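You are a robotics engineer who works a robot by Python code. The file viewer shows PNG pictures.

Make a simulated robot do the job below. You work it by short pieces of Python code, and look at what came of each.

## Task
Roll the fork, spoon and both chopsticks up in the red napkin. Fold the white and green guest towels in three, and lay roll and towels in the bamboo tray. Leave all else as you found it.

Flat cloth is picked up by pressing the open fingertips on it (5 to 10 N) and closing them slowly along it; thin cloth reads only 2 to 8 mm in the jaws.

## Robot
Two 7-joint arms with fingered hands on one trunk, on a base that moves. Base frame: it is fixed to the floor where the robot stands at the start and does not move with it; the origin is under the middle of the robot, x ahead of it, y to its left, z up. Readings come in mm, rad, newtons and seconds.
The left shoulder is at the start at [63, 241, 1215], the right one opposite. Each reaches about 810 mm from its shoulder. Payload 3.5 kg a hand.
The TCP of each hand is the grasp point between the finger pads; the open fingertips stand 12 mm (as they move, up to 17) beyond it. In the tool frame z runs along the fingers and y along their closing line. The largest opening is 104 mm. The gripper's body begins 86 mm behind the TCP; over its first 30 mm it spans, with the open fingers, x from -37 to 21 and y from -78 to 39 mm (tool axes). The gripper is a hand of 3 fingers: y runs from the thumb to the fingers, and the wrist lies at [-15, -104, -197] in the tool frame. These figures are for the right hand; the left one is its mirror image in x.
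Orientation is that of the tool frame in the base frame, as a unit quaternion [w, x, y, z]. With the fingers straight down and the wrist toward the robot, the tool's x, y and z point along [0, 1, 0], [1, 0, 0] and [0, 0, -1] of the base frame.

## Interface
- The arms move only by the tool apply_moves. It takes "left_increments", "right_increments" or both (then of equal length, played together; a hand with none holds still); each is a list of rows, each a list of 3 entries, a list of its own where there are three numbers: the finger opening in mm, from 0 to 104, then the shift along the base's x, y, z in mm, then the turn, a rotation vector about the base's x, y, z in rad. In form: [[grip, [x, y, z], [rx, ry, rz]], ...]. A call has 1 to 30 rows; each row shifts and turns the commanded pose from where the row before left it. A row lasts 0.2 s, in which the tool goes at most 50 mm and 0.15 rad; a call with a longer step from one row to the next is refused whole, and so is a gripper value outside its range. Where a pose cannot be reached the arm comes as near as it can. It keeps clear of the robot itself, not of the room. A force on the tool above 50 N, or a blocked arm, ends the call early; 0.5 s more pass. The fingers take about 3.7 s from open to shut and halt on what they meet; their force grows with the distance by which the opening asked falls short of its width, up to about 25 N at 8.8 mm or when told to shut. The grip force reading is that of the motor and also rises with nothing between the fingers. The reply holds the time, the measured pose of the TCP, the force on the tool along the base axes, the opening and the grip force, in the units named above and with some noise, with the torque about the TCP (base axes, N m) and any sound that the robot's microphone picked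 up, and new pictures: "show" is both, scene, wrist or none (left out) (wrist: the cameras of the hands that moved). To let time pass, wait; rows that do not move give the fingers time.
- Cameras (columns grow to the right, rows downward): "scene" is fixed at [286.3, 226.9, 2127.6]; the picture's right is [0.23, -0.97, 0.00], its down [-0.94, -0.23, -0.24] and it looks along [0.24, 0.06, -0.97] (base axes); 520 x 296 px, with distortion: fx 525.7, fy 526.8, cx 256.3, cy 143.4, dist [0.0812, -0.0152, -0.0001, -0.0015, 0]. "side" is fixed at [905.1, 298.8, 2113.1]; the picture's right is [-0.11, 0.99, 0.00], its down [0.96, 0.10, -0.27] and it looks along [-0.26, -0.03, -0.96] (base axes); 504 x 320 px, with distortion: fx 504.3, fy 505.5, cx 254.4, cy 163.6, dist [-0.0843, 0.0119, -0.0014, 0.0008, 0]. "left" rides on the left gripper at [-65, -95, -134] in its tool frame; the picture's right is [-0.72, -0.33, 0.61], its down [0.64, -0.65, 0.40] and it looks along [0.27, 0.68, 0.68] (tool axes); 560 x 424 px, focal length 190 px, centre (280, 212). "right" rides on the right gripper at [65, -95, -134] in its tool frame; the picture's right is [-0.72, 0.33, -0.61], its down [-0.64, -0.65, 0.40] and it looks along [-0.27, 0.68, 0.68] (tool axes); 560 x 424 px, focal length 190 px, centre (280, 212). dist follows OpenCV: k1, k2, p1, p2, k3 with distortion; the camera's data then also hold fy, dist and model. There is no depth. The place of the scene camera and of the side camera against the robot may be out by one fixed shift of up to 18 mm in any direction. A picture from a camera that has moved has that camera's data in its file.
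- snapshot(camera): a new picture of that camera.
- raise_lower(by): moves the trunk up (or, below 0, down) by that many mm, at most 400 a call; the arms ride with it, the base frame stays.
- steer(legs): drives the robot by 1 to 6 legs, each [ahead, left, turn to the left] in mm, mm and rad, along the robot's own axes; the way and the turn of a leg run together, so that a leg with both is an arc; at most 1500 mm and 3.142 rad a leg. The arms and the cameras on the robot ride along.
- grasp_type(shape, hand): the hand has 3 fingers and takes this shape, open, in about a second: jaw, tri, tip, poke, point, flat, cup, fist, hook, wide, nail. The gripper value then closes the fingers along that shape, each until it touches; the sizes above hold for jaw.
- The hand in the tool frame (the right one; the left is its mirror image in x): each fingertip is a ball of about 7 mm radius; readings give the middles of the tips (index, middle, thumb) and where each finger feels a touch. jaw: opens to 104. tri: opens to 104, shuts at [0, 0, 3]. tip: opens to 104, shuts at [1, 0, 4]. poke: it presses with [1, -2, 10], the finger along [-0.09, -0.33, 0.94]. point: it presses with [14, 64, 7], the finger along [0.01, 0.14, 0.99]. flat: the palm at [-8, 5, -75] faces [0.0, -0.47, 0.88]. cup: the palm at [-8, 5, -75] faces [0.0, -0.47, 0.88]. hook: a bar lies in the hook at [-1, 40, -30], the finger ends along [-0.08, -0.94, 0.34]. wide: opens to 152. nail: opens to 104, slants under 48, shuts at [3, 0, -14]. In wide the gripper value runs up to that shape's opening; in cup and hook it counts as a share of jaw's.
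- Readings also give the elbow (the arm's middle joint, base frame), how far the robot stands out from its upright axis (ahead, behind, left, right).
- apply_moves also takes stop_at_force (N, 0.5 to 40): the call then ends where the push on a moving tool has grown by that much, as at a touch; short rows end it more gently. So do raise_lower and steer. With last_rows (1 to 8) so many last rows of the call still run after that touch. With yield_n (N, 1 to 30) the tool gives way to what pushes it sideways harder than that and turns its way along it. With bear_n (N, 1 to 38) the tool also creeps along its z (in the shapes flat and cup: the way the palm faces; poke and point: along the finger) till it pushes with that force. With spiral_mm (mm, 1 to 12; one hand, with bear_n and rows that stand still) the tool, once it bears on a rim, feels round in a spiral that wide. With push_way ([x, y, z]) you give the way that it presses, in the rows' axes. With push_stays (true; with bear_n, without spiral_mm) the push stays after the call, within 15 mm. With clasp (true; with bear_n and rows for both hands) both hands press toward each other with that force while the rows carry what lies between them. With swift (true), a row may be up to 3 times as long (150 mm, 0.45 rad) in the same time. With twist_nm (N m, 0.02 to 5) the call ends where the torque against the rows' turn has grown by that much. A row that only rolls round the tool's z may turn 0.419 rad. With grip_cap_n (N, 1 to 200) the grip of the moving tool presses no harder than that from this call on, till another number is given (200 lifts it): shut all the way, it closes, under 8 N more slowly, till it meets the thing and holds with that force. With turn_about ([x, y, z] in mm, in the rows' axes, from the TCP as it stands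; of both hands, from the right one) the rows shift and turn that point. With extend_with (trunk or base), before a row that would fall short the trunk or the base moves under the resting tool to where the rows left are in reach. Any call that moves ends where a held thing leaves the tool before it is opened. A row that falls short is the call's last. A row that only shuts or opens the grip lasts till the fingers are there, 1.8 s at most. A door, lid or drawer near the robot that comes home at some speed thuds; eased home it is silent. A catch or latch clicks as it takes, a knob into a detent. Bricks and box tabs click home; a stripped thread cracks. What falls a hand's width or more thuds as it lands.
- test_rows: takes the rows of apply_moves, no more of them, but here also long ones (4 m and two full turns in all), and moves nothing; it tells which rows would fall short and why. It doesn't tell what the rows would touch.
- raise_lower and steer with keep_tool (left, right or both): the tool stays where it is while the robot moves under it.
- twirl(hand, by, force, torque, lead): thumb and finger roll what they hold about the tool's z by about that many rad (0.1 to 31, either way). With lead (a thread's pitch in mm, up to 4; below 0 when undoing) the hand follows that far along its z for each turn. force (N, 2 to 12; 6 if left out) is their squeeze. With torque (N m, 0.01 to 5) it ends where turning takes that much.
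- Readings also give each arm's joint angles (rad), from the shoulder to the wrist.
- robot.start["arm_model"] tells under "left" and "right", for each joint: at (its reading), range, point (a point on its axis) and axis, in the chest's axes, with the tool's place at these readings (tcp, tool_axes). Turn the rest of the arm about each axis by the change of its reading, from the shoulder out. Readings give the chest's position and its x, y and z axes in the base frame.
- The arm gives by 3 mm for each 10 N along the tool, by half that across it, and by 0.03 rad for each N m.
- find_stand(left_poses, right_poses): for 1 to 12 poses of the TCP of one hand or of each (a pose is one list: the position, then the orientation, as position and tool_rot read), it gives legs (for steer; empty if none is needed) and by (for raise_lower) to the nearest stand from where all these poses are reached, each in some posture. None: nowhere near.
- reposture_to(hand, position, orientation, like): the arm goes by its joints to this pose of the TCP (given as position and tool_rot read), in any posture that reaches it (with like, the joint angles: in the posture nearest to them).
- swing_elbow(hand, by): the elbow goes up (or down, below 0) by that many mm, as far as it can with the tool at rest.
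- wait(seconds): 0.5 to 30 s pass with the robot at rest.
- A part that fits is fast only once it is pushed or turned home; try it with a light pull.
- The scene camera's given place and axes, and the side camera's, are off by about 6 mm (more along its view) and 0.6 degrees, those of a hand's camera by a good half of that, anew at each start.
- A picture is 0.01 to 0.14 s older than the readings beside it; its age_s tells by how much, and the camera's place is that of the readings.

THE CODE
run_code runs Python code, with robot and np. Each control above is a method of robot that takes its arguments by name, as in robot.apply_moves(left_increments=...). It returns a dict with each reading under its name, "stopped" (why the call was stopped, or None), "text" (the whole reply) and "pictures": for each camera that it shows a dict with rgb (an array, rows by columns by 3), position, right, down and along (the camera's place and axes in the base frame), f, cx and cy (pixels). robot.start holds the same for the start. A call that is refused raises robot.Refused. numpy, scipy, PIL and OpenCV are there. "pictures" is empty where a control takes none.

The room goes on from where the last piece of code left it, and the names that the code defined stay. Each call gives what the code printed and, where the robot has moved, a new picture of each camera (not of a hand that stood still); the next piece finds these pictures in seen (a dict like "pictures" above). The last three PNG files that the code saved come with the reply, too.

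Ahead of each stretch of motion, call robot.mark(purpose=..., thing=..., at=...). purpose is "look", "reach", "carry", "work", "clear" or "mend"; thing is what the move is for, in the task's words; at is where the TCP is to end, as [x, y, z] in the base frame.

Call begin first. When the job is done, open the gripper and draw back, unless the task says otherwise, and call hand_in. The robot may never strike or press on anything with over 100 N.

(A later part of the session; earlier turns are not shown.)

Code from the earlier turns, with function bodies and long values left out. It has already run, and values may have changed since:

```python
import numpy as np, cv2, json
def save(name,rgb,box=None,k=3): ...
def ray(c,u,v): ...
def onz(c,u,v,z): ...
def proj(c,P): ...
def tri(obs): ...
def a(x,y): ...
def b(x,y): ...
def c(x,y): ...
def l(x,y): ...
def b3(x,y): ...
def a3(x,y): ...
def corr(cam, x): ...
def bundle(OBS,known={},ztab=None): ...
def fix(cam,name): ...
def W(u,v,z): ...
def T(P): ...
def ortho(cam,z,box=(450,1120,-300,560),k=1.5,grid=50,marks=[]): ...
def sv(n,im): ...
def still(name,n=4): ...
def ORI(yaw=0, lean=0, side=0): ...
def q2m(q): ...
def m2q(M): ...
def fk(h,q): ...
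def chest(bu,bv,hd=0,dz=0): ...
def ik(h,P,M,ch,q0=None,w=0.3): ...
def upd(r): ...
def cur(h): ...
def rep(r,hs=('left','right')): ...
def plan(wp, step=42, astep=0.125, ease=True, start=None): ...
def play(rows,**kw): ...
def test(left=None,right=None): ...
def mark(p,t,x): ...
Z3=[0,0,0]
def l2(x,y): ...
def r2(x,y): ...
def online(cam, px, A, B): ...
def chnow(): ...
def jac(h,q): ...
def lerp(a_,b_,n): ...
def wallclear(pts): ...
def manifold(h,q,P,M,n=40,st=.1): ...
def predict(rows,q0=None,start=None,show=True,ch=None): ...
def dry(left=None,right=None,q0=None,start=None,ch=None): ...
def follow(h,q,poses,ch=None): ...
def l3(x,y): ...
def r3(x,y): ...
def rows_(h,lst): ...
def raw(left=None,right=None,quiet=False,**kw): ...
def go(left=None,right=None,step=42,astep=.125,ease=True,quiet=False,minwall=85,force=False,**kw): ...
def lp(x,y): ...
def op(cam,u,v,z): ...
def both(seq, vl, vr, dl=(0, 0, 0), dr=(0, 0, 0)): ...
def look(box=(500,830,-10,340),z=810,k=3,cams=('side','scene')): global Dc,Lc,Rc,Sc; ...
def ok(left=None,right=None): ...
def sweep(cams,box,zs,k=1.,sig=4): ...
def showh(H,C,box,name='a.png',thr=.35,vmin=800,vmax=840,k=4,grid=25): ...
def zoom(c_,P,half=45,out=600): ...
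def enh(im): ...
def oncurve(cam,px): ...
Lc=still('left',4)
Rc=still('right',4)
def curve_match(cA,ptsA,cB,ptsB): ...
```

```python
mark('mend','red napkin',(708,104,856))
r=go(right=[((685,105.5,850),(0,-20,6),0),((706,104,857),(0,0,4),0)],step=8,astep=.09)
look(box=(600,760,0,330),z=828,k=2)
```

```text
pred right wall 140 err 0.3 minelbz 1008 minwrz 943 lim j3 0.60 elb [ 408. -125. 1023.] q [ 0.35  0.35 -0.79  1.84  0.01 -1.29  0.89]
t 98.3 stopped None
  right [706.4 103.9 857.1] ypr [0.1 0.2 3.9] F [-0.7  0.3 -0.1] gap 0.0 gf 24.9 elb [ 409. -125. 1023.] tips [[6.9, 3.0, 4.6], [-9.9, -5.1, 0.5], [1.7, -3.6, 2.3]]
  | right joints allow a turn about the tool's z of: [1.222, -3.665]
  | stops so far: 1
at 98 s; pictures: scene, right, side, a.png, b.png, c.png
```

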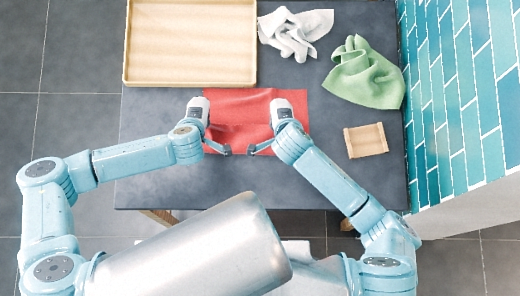

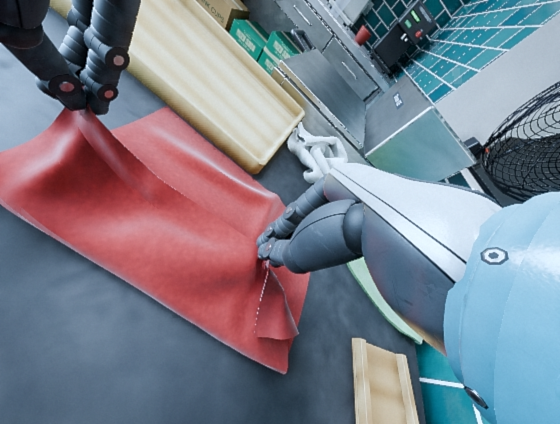

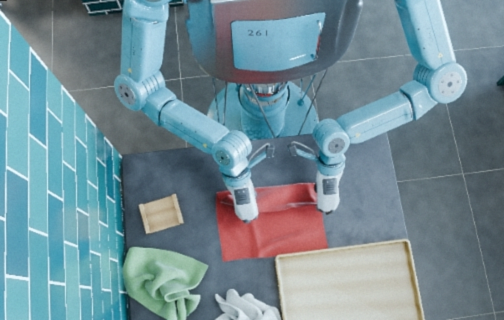

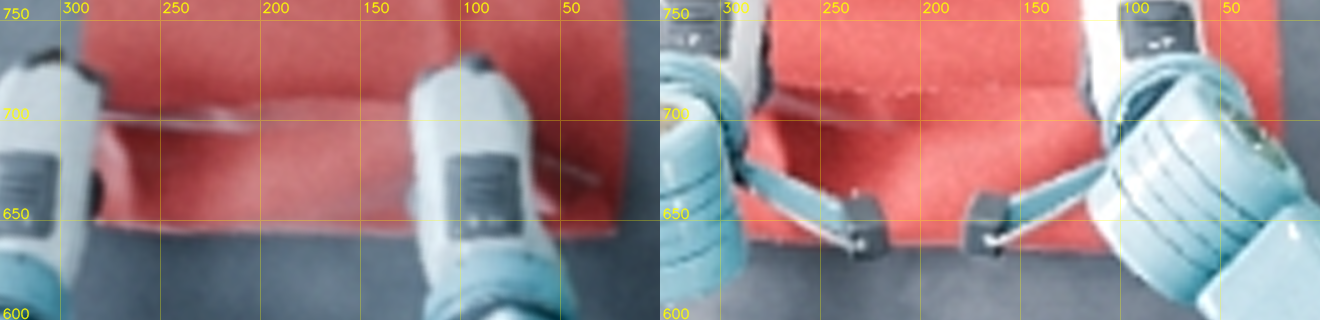

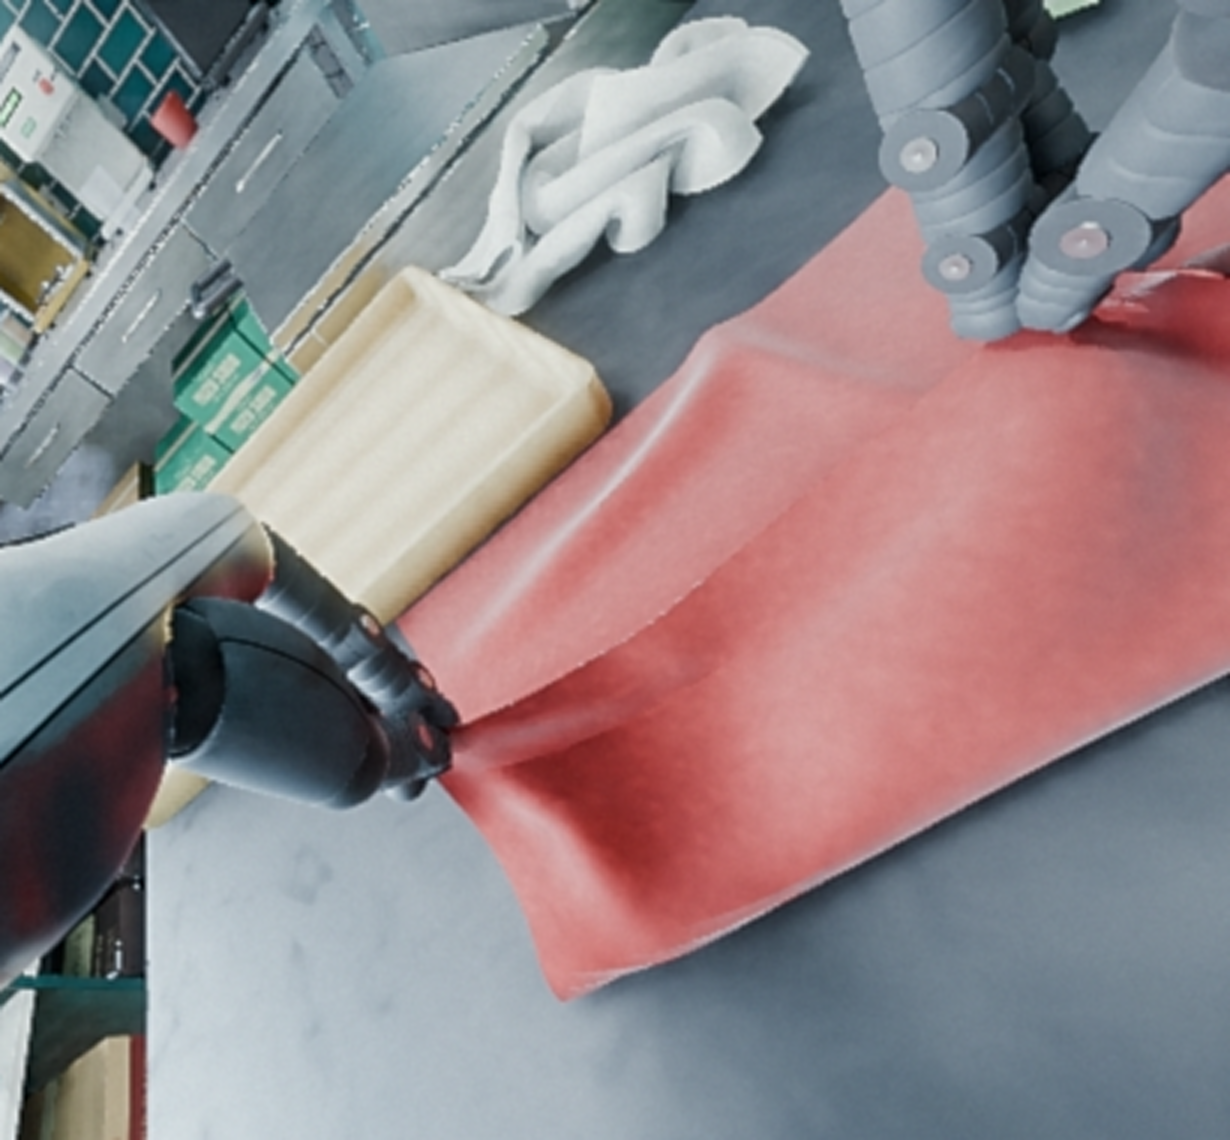

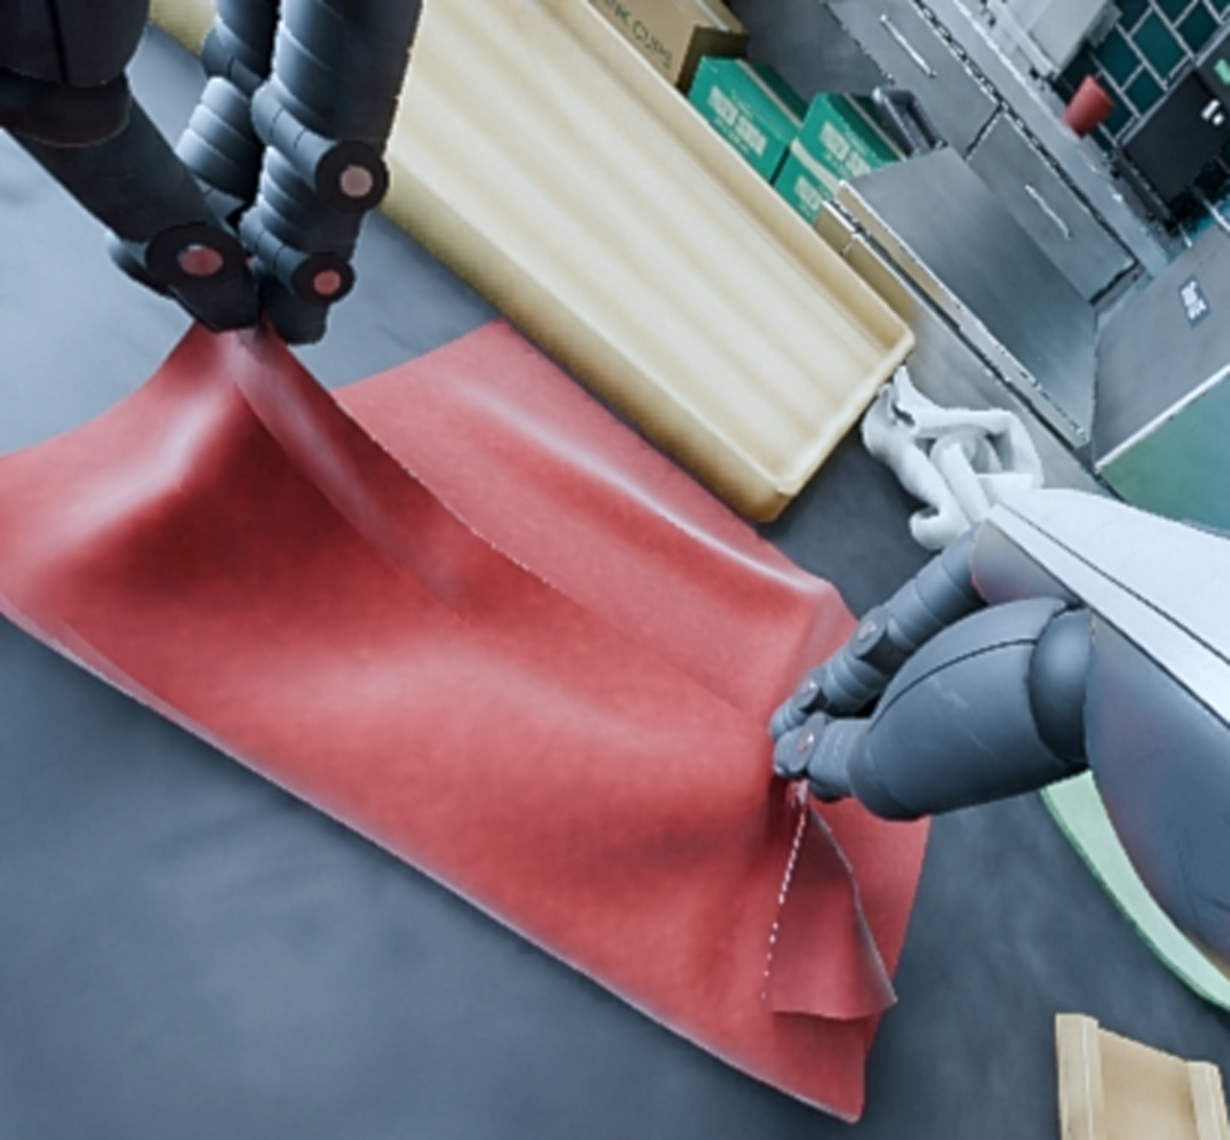

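```python
mark('work','red napkin',(728,284,830))
r=go(left=[((722,284,848),(0,20,0),0),((727,284,830),(0,33,0),0)],right=[((720,103,852),(15,25,0),0),((729,102,838),(25,38,-8),0)],step=8,astep=.08)
look(box=(600,830,0,330),z=815,k=2)
```

```text
pred left wall 536 err 0.1 minelbz 1097 minwrz 1052 lim j1 0.65 elb [ 552.  488. 1120.] q [ 0.99  0.25 -1.3   1.13  0.91 -1.34  0.87]
  pred right wall 129 err 0.2 minelbz 1026 minwrz 1057 lim j5 0.45 elb [ 536.  -35. 1096.] q [ 0.86  0.06 -0.94  1.    0.54 -1.56  0.18]
t 101.5 stopped None
  left [726.8 283.3 830.1] ypr [-0.2 33.  -0.5] F [-0.2  2.3  0.2] gap 0.0 gf 24.8 elb [ 551.  488. 1120.] tips [[-6.4, 4.1, 4.7], [10.0, -7.2, 1.3], [0.8, -1.9, 2.6]]
  right [728.4 101.6 838.2] ypr [25.2 37.8 -8. ] F [-1.1  1.1  1.7] gap 0.0 gf 24.8 elb [ 534.  -35. 1094.] tips [[6.9, 3.0, 4.6], [-9.9, -5.1, 0.5], [1.7, -3.6, 2.3]]
  | left joints allow a turn about the tool's z of: [1.047, -0.873]
  | right joints allow a turn about the tool's z of: [0.524, -0.698]
  | stops so far: 1
at 102 s; pictures: scene, right, left, side, a.png, b.png, c.png
```

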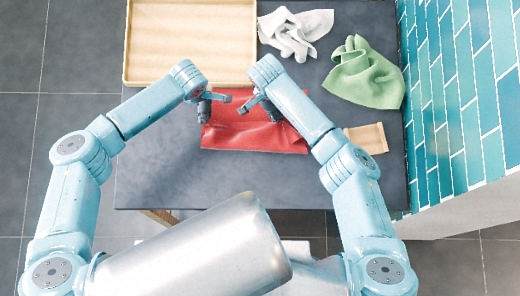

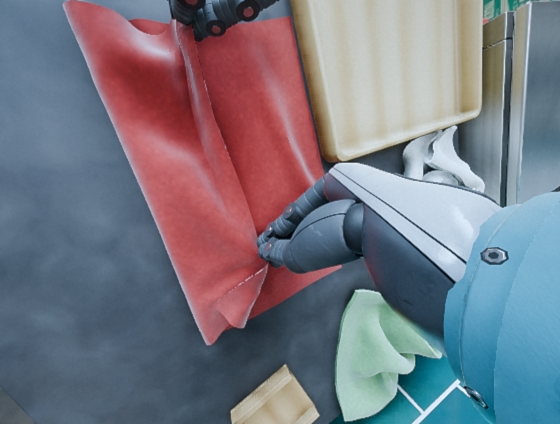

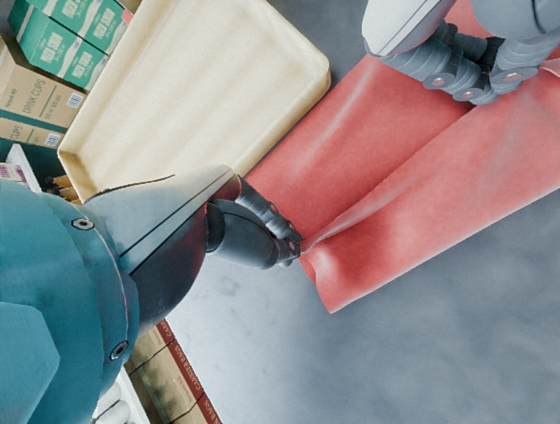

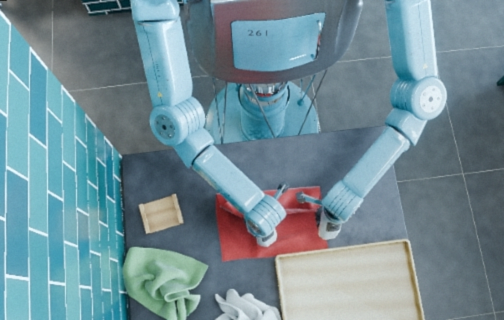

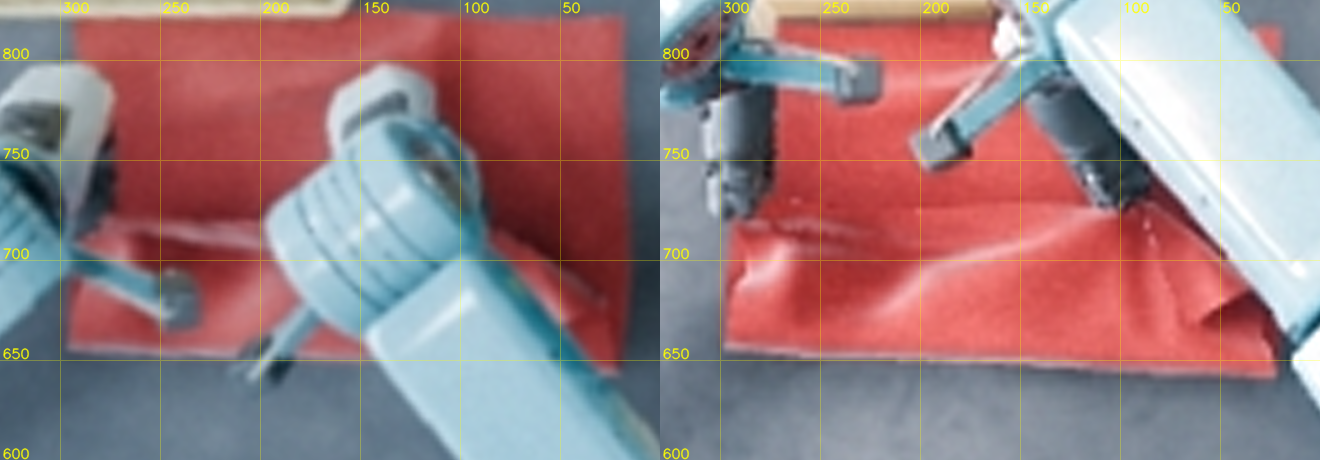

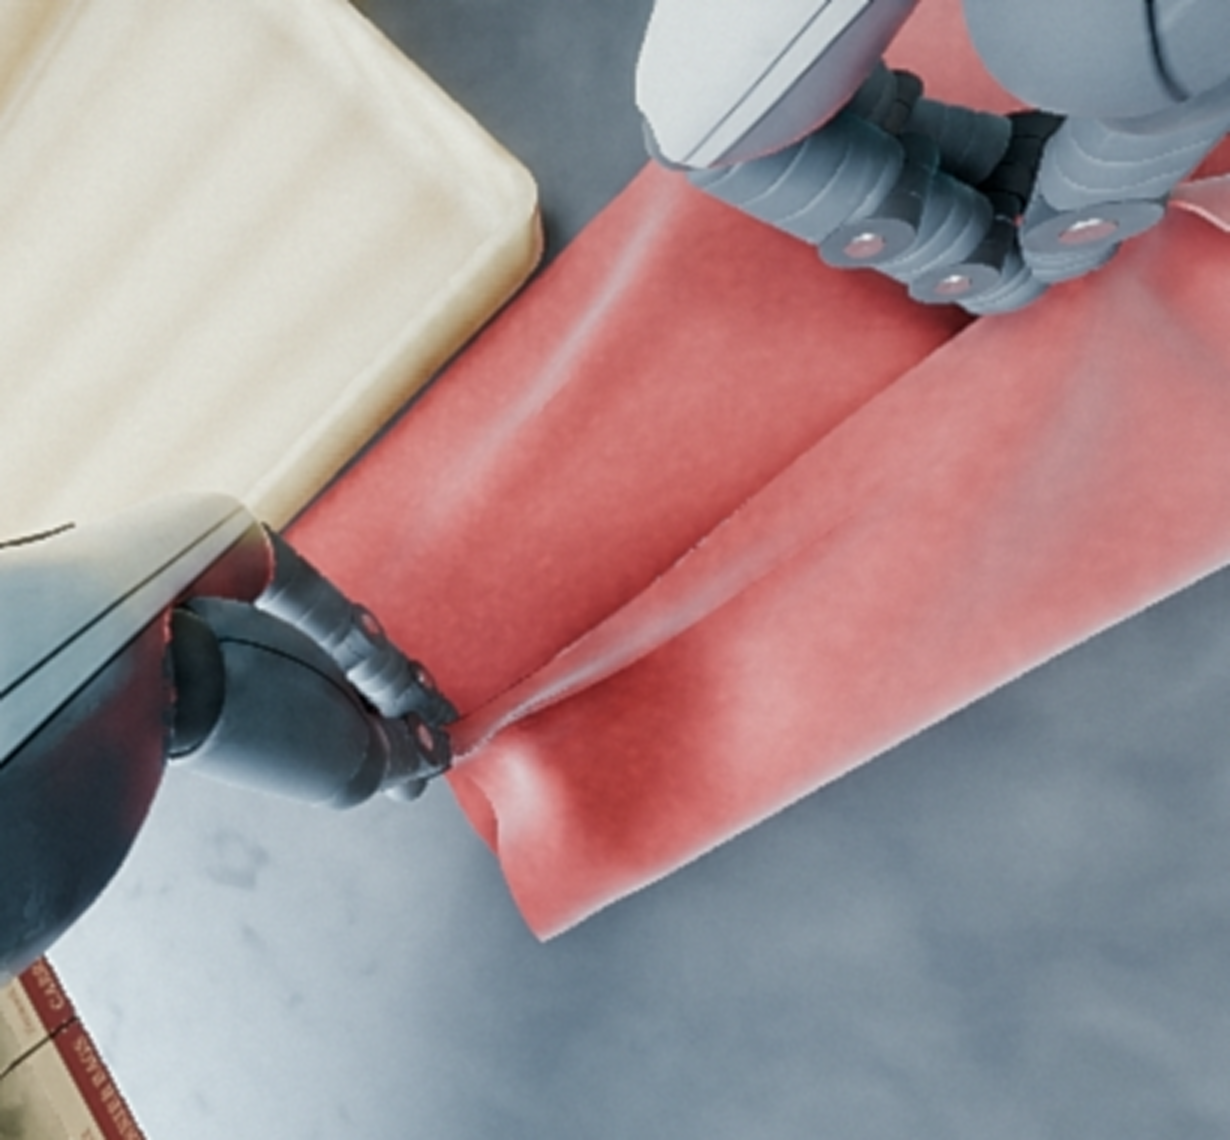

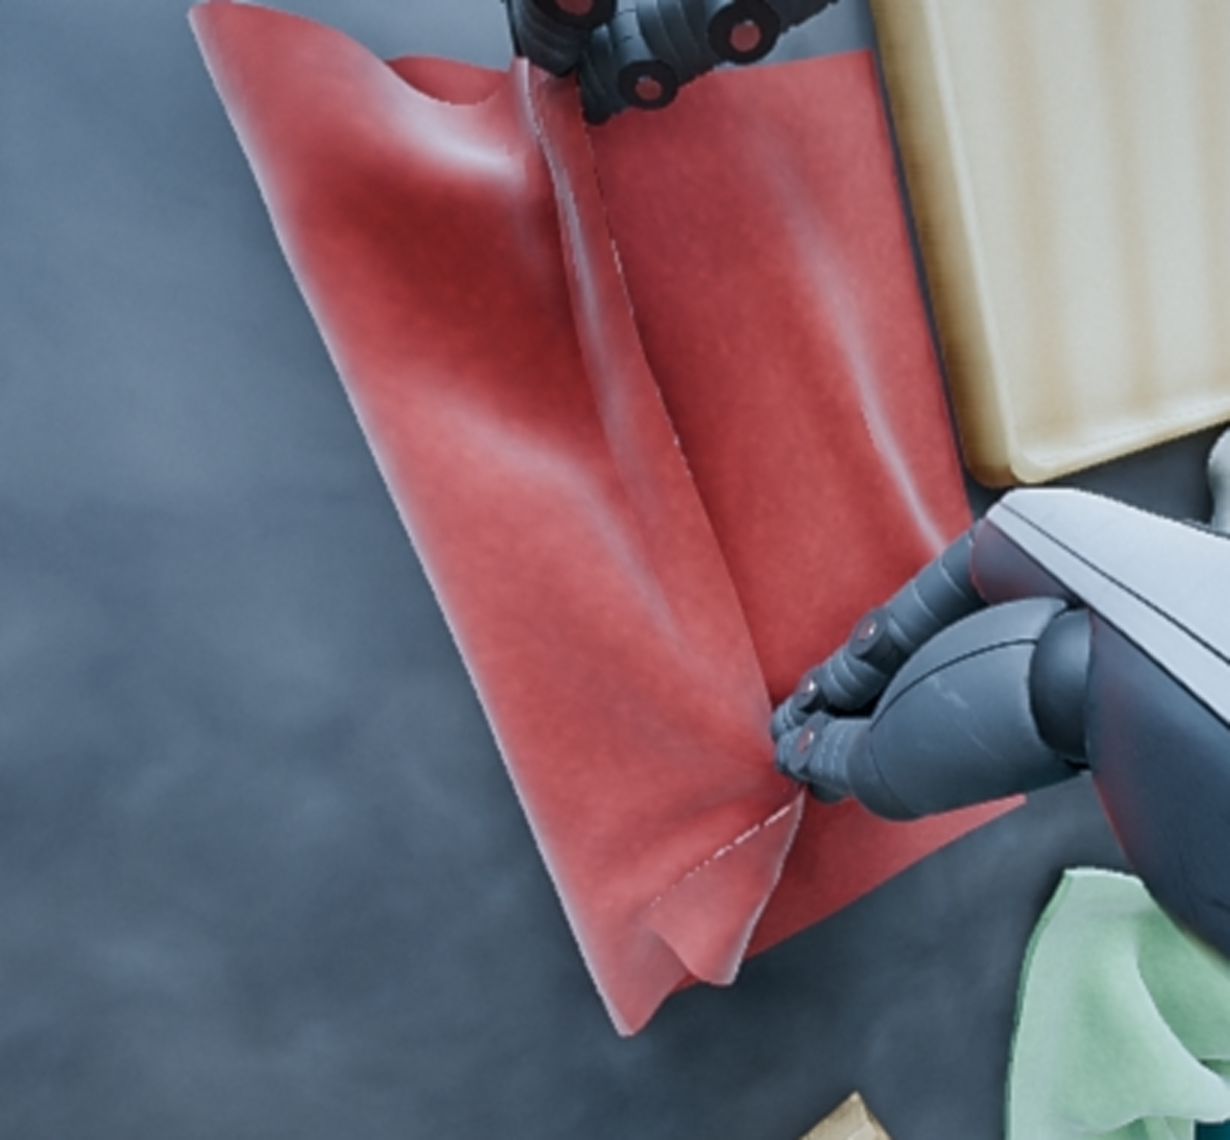

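```python
mark('clear','red napkin',(720,270,860))
r=go(left=[((728,284,828),(0,30,0),0)],right=[((729,101,829),(15,32,-4),0)],step=6,astep=.07,quiet=True)
r=raw(left=[(16,(0,0,1)),(16,Z3)],right=[(16,(0,0,1)),(16,Z3)],quiet=True)
r=go(left=[((738,284,842),(0,22,0),18),((715,275,866),(0,0,-3),30)],right=[((739,101,843),(8,22,0),18),((712,90,866),(0,0,3),30)],step=13,astep=.1)
look(box=(600,830,0,330),z=815,k=2)
```

```text
pred left wall 537 err 0.2 minelbz 1100 minwrz 1055 lim j1 0.69 elb [ 509.  558. 1100.] q [ 0.85  0.49 -1.4   1.8   0.22 -1.3   1.4 ]
  pred right wall 125 err 0.0 minelbz 1029 minwrz 1056 lim j5 0.51 elb [ 415. -136. 1029.] q [ 0.38  0.39 -0.79  1.86  0.05 -1.32  0.88]
t 106.3 stopped None
  left [715.  275.  866.1] ypr [ 0.  -0.2 -2.9] F [ 0.1  0.6 -0.6] gap 29.6 gf 0.1 elb [ 509.  558. 1100.] tips [[-6.1, 22.3, 3.7], [10.9, 21.8, 4.3], [-0.1, -22.1, 3.5]]
  right [711.7  90.4 866.1] ypr [-0.1  0.1  3.1] F [-0.2  0.4  0.2] gap 30.8 gf 0.1 elb [ 416. -136. 1030.] tips [[5.7, 21.1, 3.9], [-11.0, 22.5, 4.7], [-0.8, -22.8, 3.1]]
  | left joints allow a turn about the tool's z of: [1.047, -2.443]
  | right joints allow a turn about the tool's z of: [1.396, -3.665]
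  | stops so far: 1
at 106 s; pictures: scene, right, left, side, a.png, b.png, c.png
```

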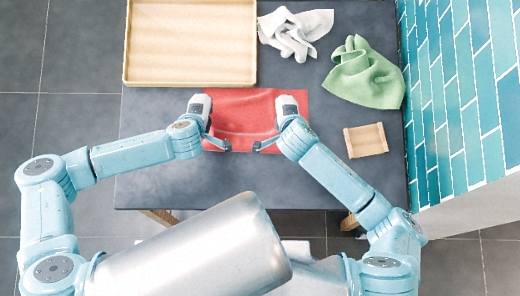

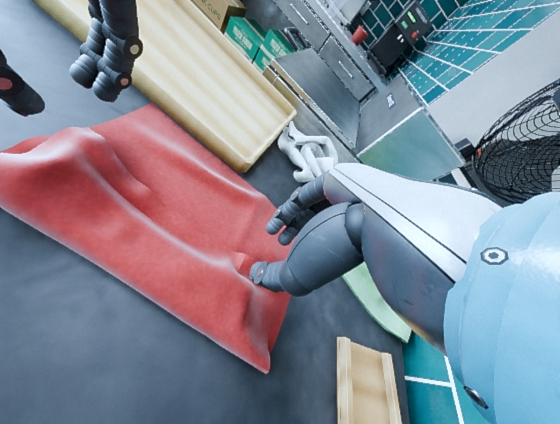

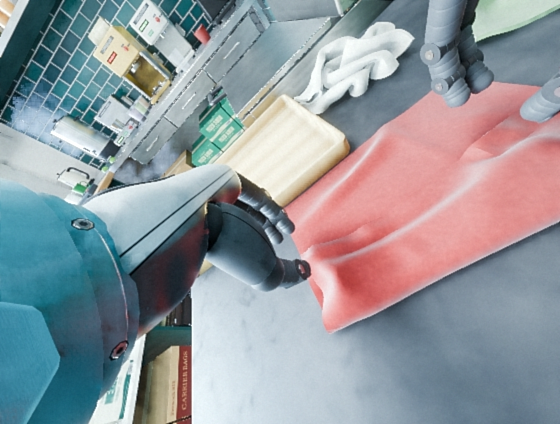

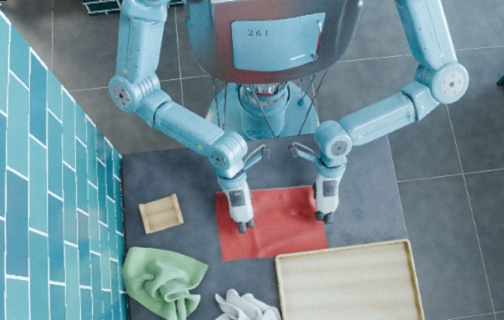

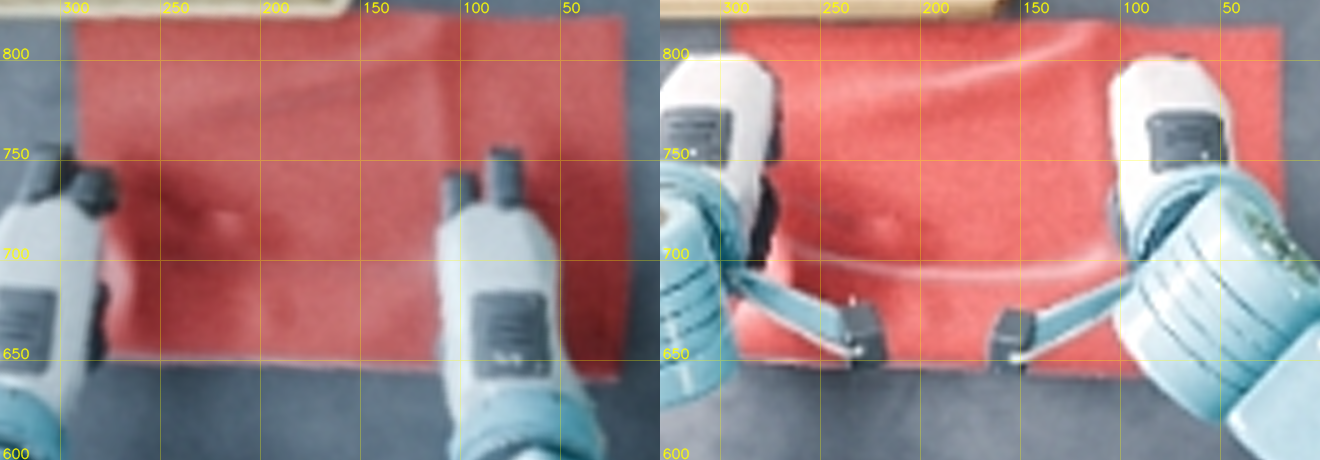

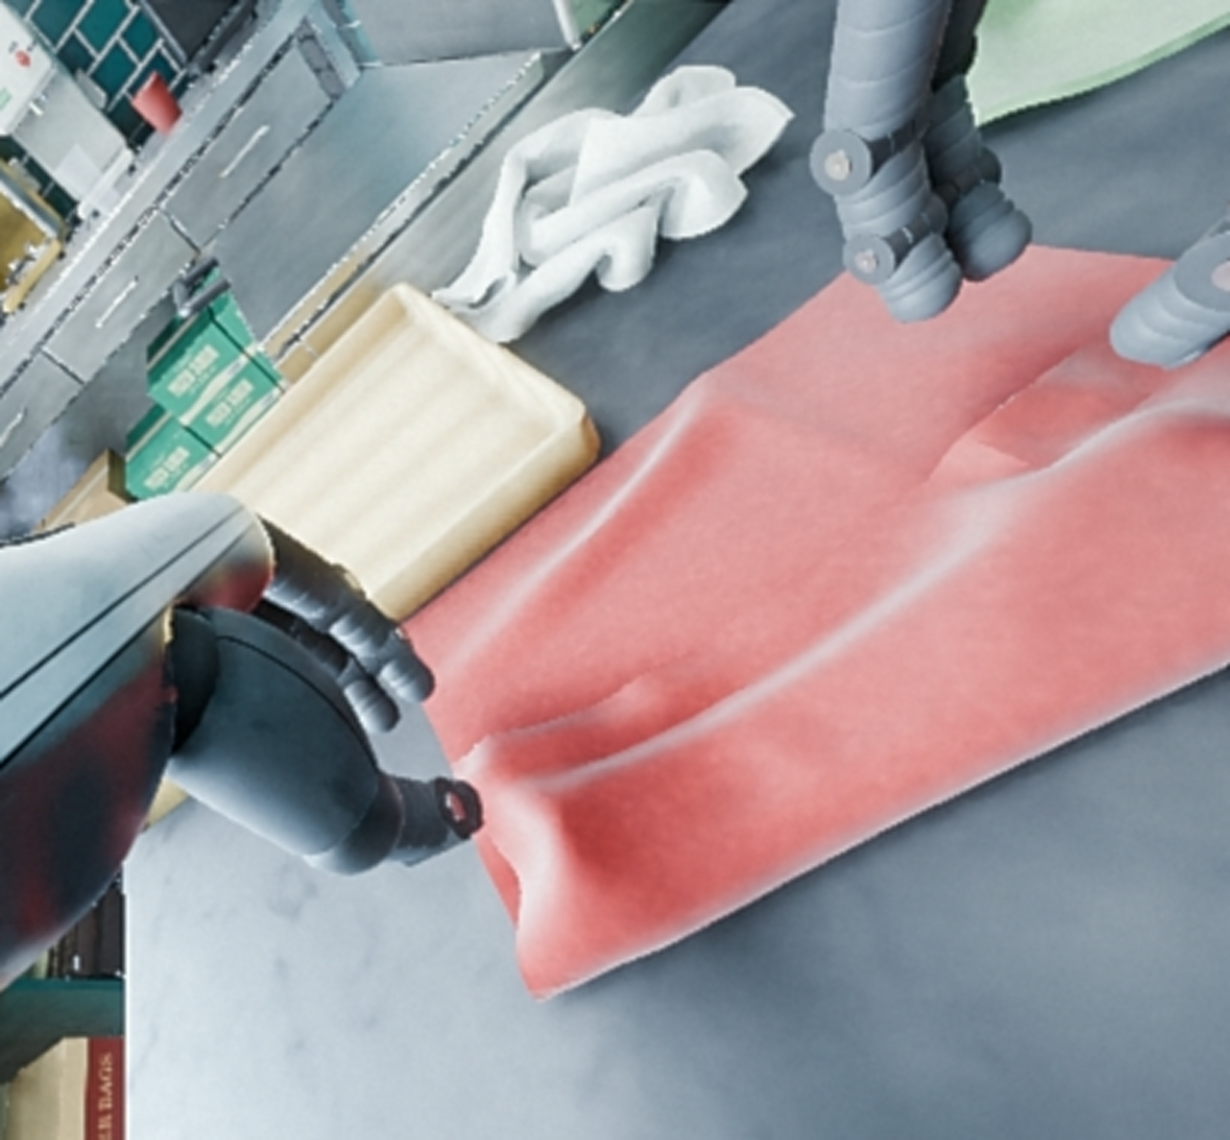

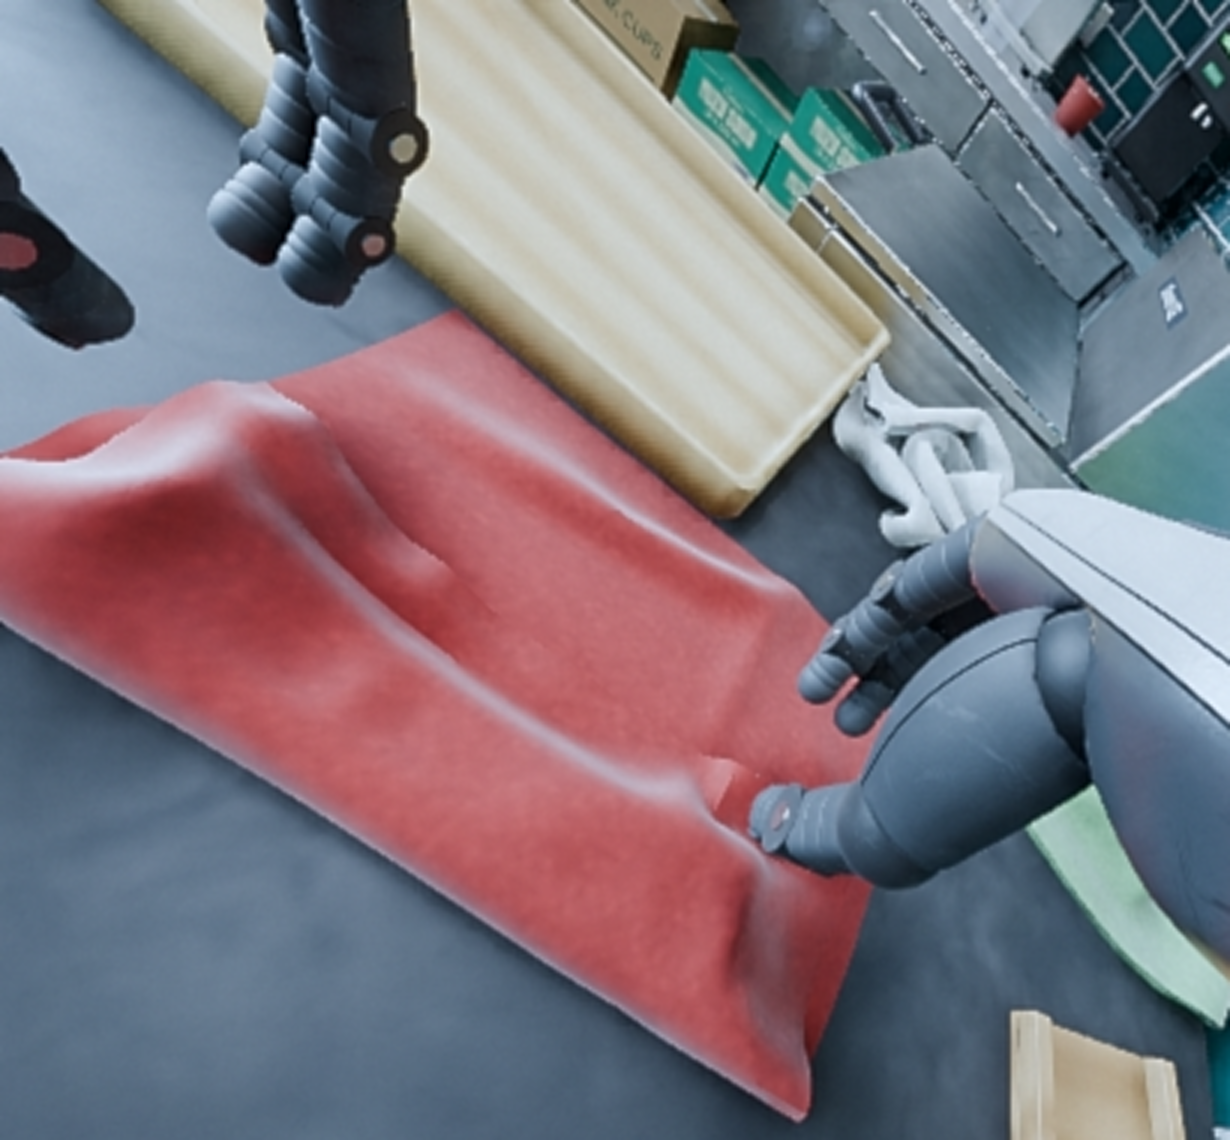

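```python
Lc=still('left',8);Rc=still('right',8)
box=(620,790,0,320)
H,C=sweep([Lc,Rc],box,np.arange(798,846,1.),1.5,3.5);showh(H,C,box)
sv('b.png',np.vstack([enh(ortho(c_,812,box,3,0)) for c_ in(Lc,Rc)]))
for v in(235,215,195,175,155,135,115,95): print(v,[int(np.median(H[int((box[1]-u)*1.5)-2:int((box[1]-u)*1.5)+3,int((box[3]-v)*1.5)-6:int((box[3]-v)*1.5)+7]))-800 for u in range(645,745,5)])
```

```text
235 [-2, 14, 3, 22, 21, 21, 20, 20, 20, 19, 17, 15, 14, 11, 10, 10, 9, 6, 3, 3]
215 [11, 39, 1, 20, 19, 18, 18, 18, 17, 16, 14, 13, 10, 9, 8, 7, 6, 4, 2, 3]
195 [43, 27, 20, 21, 19, 18, 18, 17, 16, 15, 8, 7, 7, 5, 5, 4, 2, 2, 2, 2]
175 [44, 34, 19, 19, 18, 17, 45, 37, 28, 15, 6, 4, 3, 3, 3, 3, 2, 2, 2, 2]
155 [38, 29, 19, 19, 18, 17, 16, 16, 15, 11, -2, -2, 3, 3, 2, 2, 1, 1, 1, 2]
135 [19, 19, 18, 19, 19, 19, 19, 18, 17, 14, 3, -2, 2, 2, 2, 2, 2, 1, 1, 1]
115 [3, -2, 31, 35, 0, 17, 18, 18, 19, 19, 13, 7, 5, 3, 2, 2, 1, 1, 1, 2]
95 [6, -2, 26, 37, 35, 35, 37, 17, 19, 18, 13, 11, 10, 10, 10, 9, 6, 5, 3, 2]
at 106 s; pictures: a.png, b.png
```

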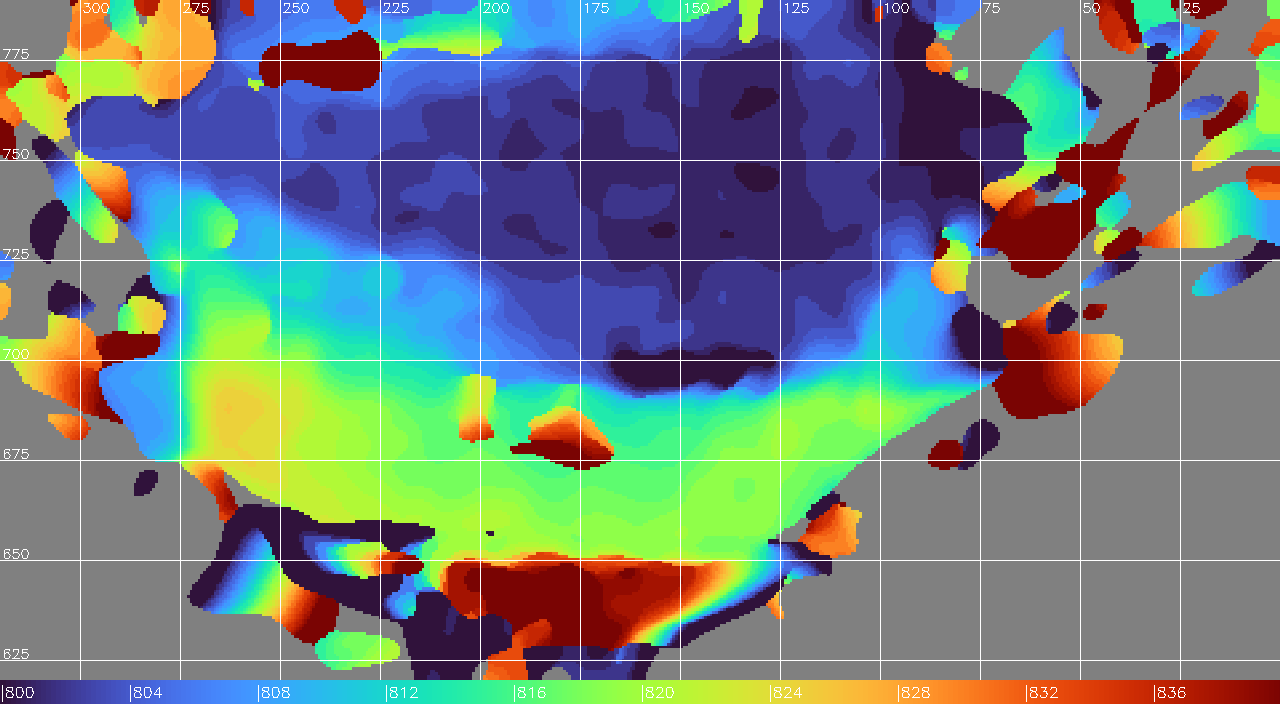

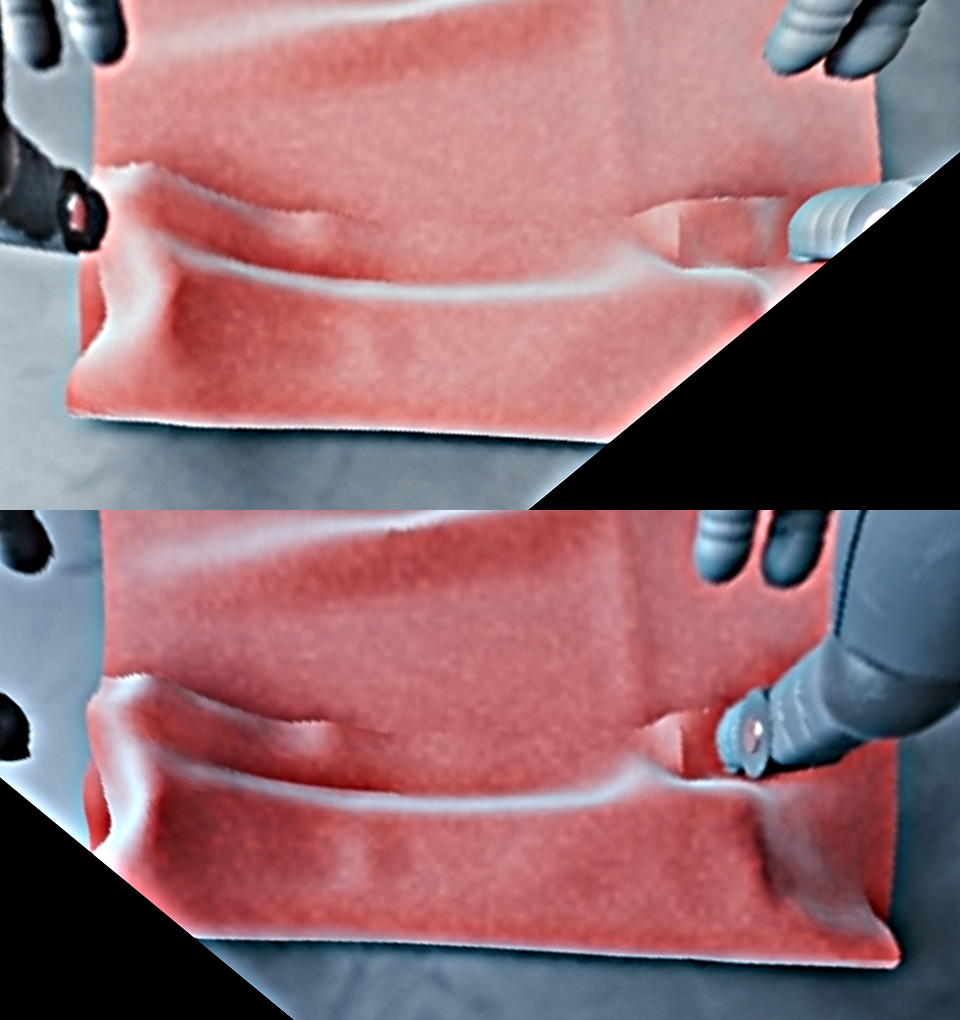

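```python
mark('reach','red napkin',(669.5,170,816))
r=go(left=[((680,340,866),(-30,-8,0),30),((645,395,855),(-60,-20,0),30),((645,395,855),(-60,-20,0),30)],
     right=[((690,125,862),(-1,0,0),66),((670,169,845),(-2,0,0),66),((669.5,170,816.3),(-2,0,0),66)],step=20,astep=.11)
r=raw(right=[(50,Z3),(36,Z3),(24,Z3),(10,Z3),(10,Z3)],grip_cap_n=8)
look(box=(600,830,0,330),z=815,k=2);save('b.png',Lc['rgb'],(200,0,560,300),3.5)
```

```text
pred left wall 552 err 0.1 minelbz 1103 minwrz 1005 lim j3 0.52 elb [ 440.  697. 1198.] q [ 1.05  1.09 -1.88  1.79  0.48  0.15  0.47]
  pred right wall 128 err 0.3 minelbz 1009 minwrz 1014 lim j5 0.56 elb [ 402.  -70. 1009.] q [ 0.33  0.18 -0.97  1.68 -0.23 -1.35  1.05]
t 109.3 stopped None
  left [645.1 395.5 854.6] ypr [-59.8 -19.8   0. ] F [0.7 0.8 1.9] gap 29.6 gf 0.0 elb [ 428.  698. 1188.] tips [[-6.1, 22.3, 3.7], [10.9, 21.8, 4.3], [-0.1, -22.1, 3.5]]
  right [669.4 170.4 815.9] ypr [-1.7  0.1 -0.2] F [0.1 0.2 0.5] gap 63.8 gf 0.1 elb [ 402.  -68. 1009.] tips [[6.1, 40.2, 4.1], [-11.1, 39.7, 4.5], [-0.4, -40.9, 3.0]]
  | left joints allow a turn about the tool's z of: [4.363, -2.793]
  | right joints allow a turn about the tool's z of: [0.524, -2.967]
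  | stops so far: 1
t 112.1 stopped None
  right [669.3 169.7 815.6] ypr [-2.2  0.1 -0.2] F [0.1 0.1 0.4] gap 22.6 gf 6.0 elb [ 401.  -68. 1009.] tips [[6.8, 14.8, 3.3], [-11.0, 18.2, 2.9], [-0.3, -14.9, 2.4]]
  | left_mean force: [0.57, 1.0, 1.74]
  | right_mean force: [-0.08, 0.08, 0.59]
  | right_touch: [-, [-11.7, 13.0, -1.2], -]
  | right joints allow a turn about the tool's z of: [0.524, -2.967]
  | stops so far: 1
at 113 s; pictures: scene, right, left, side, a.png, c.png, b.png
```

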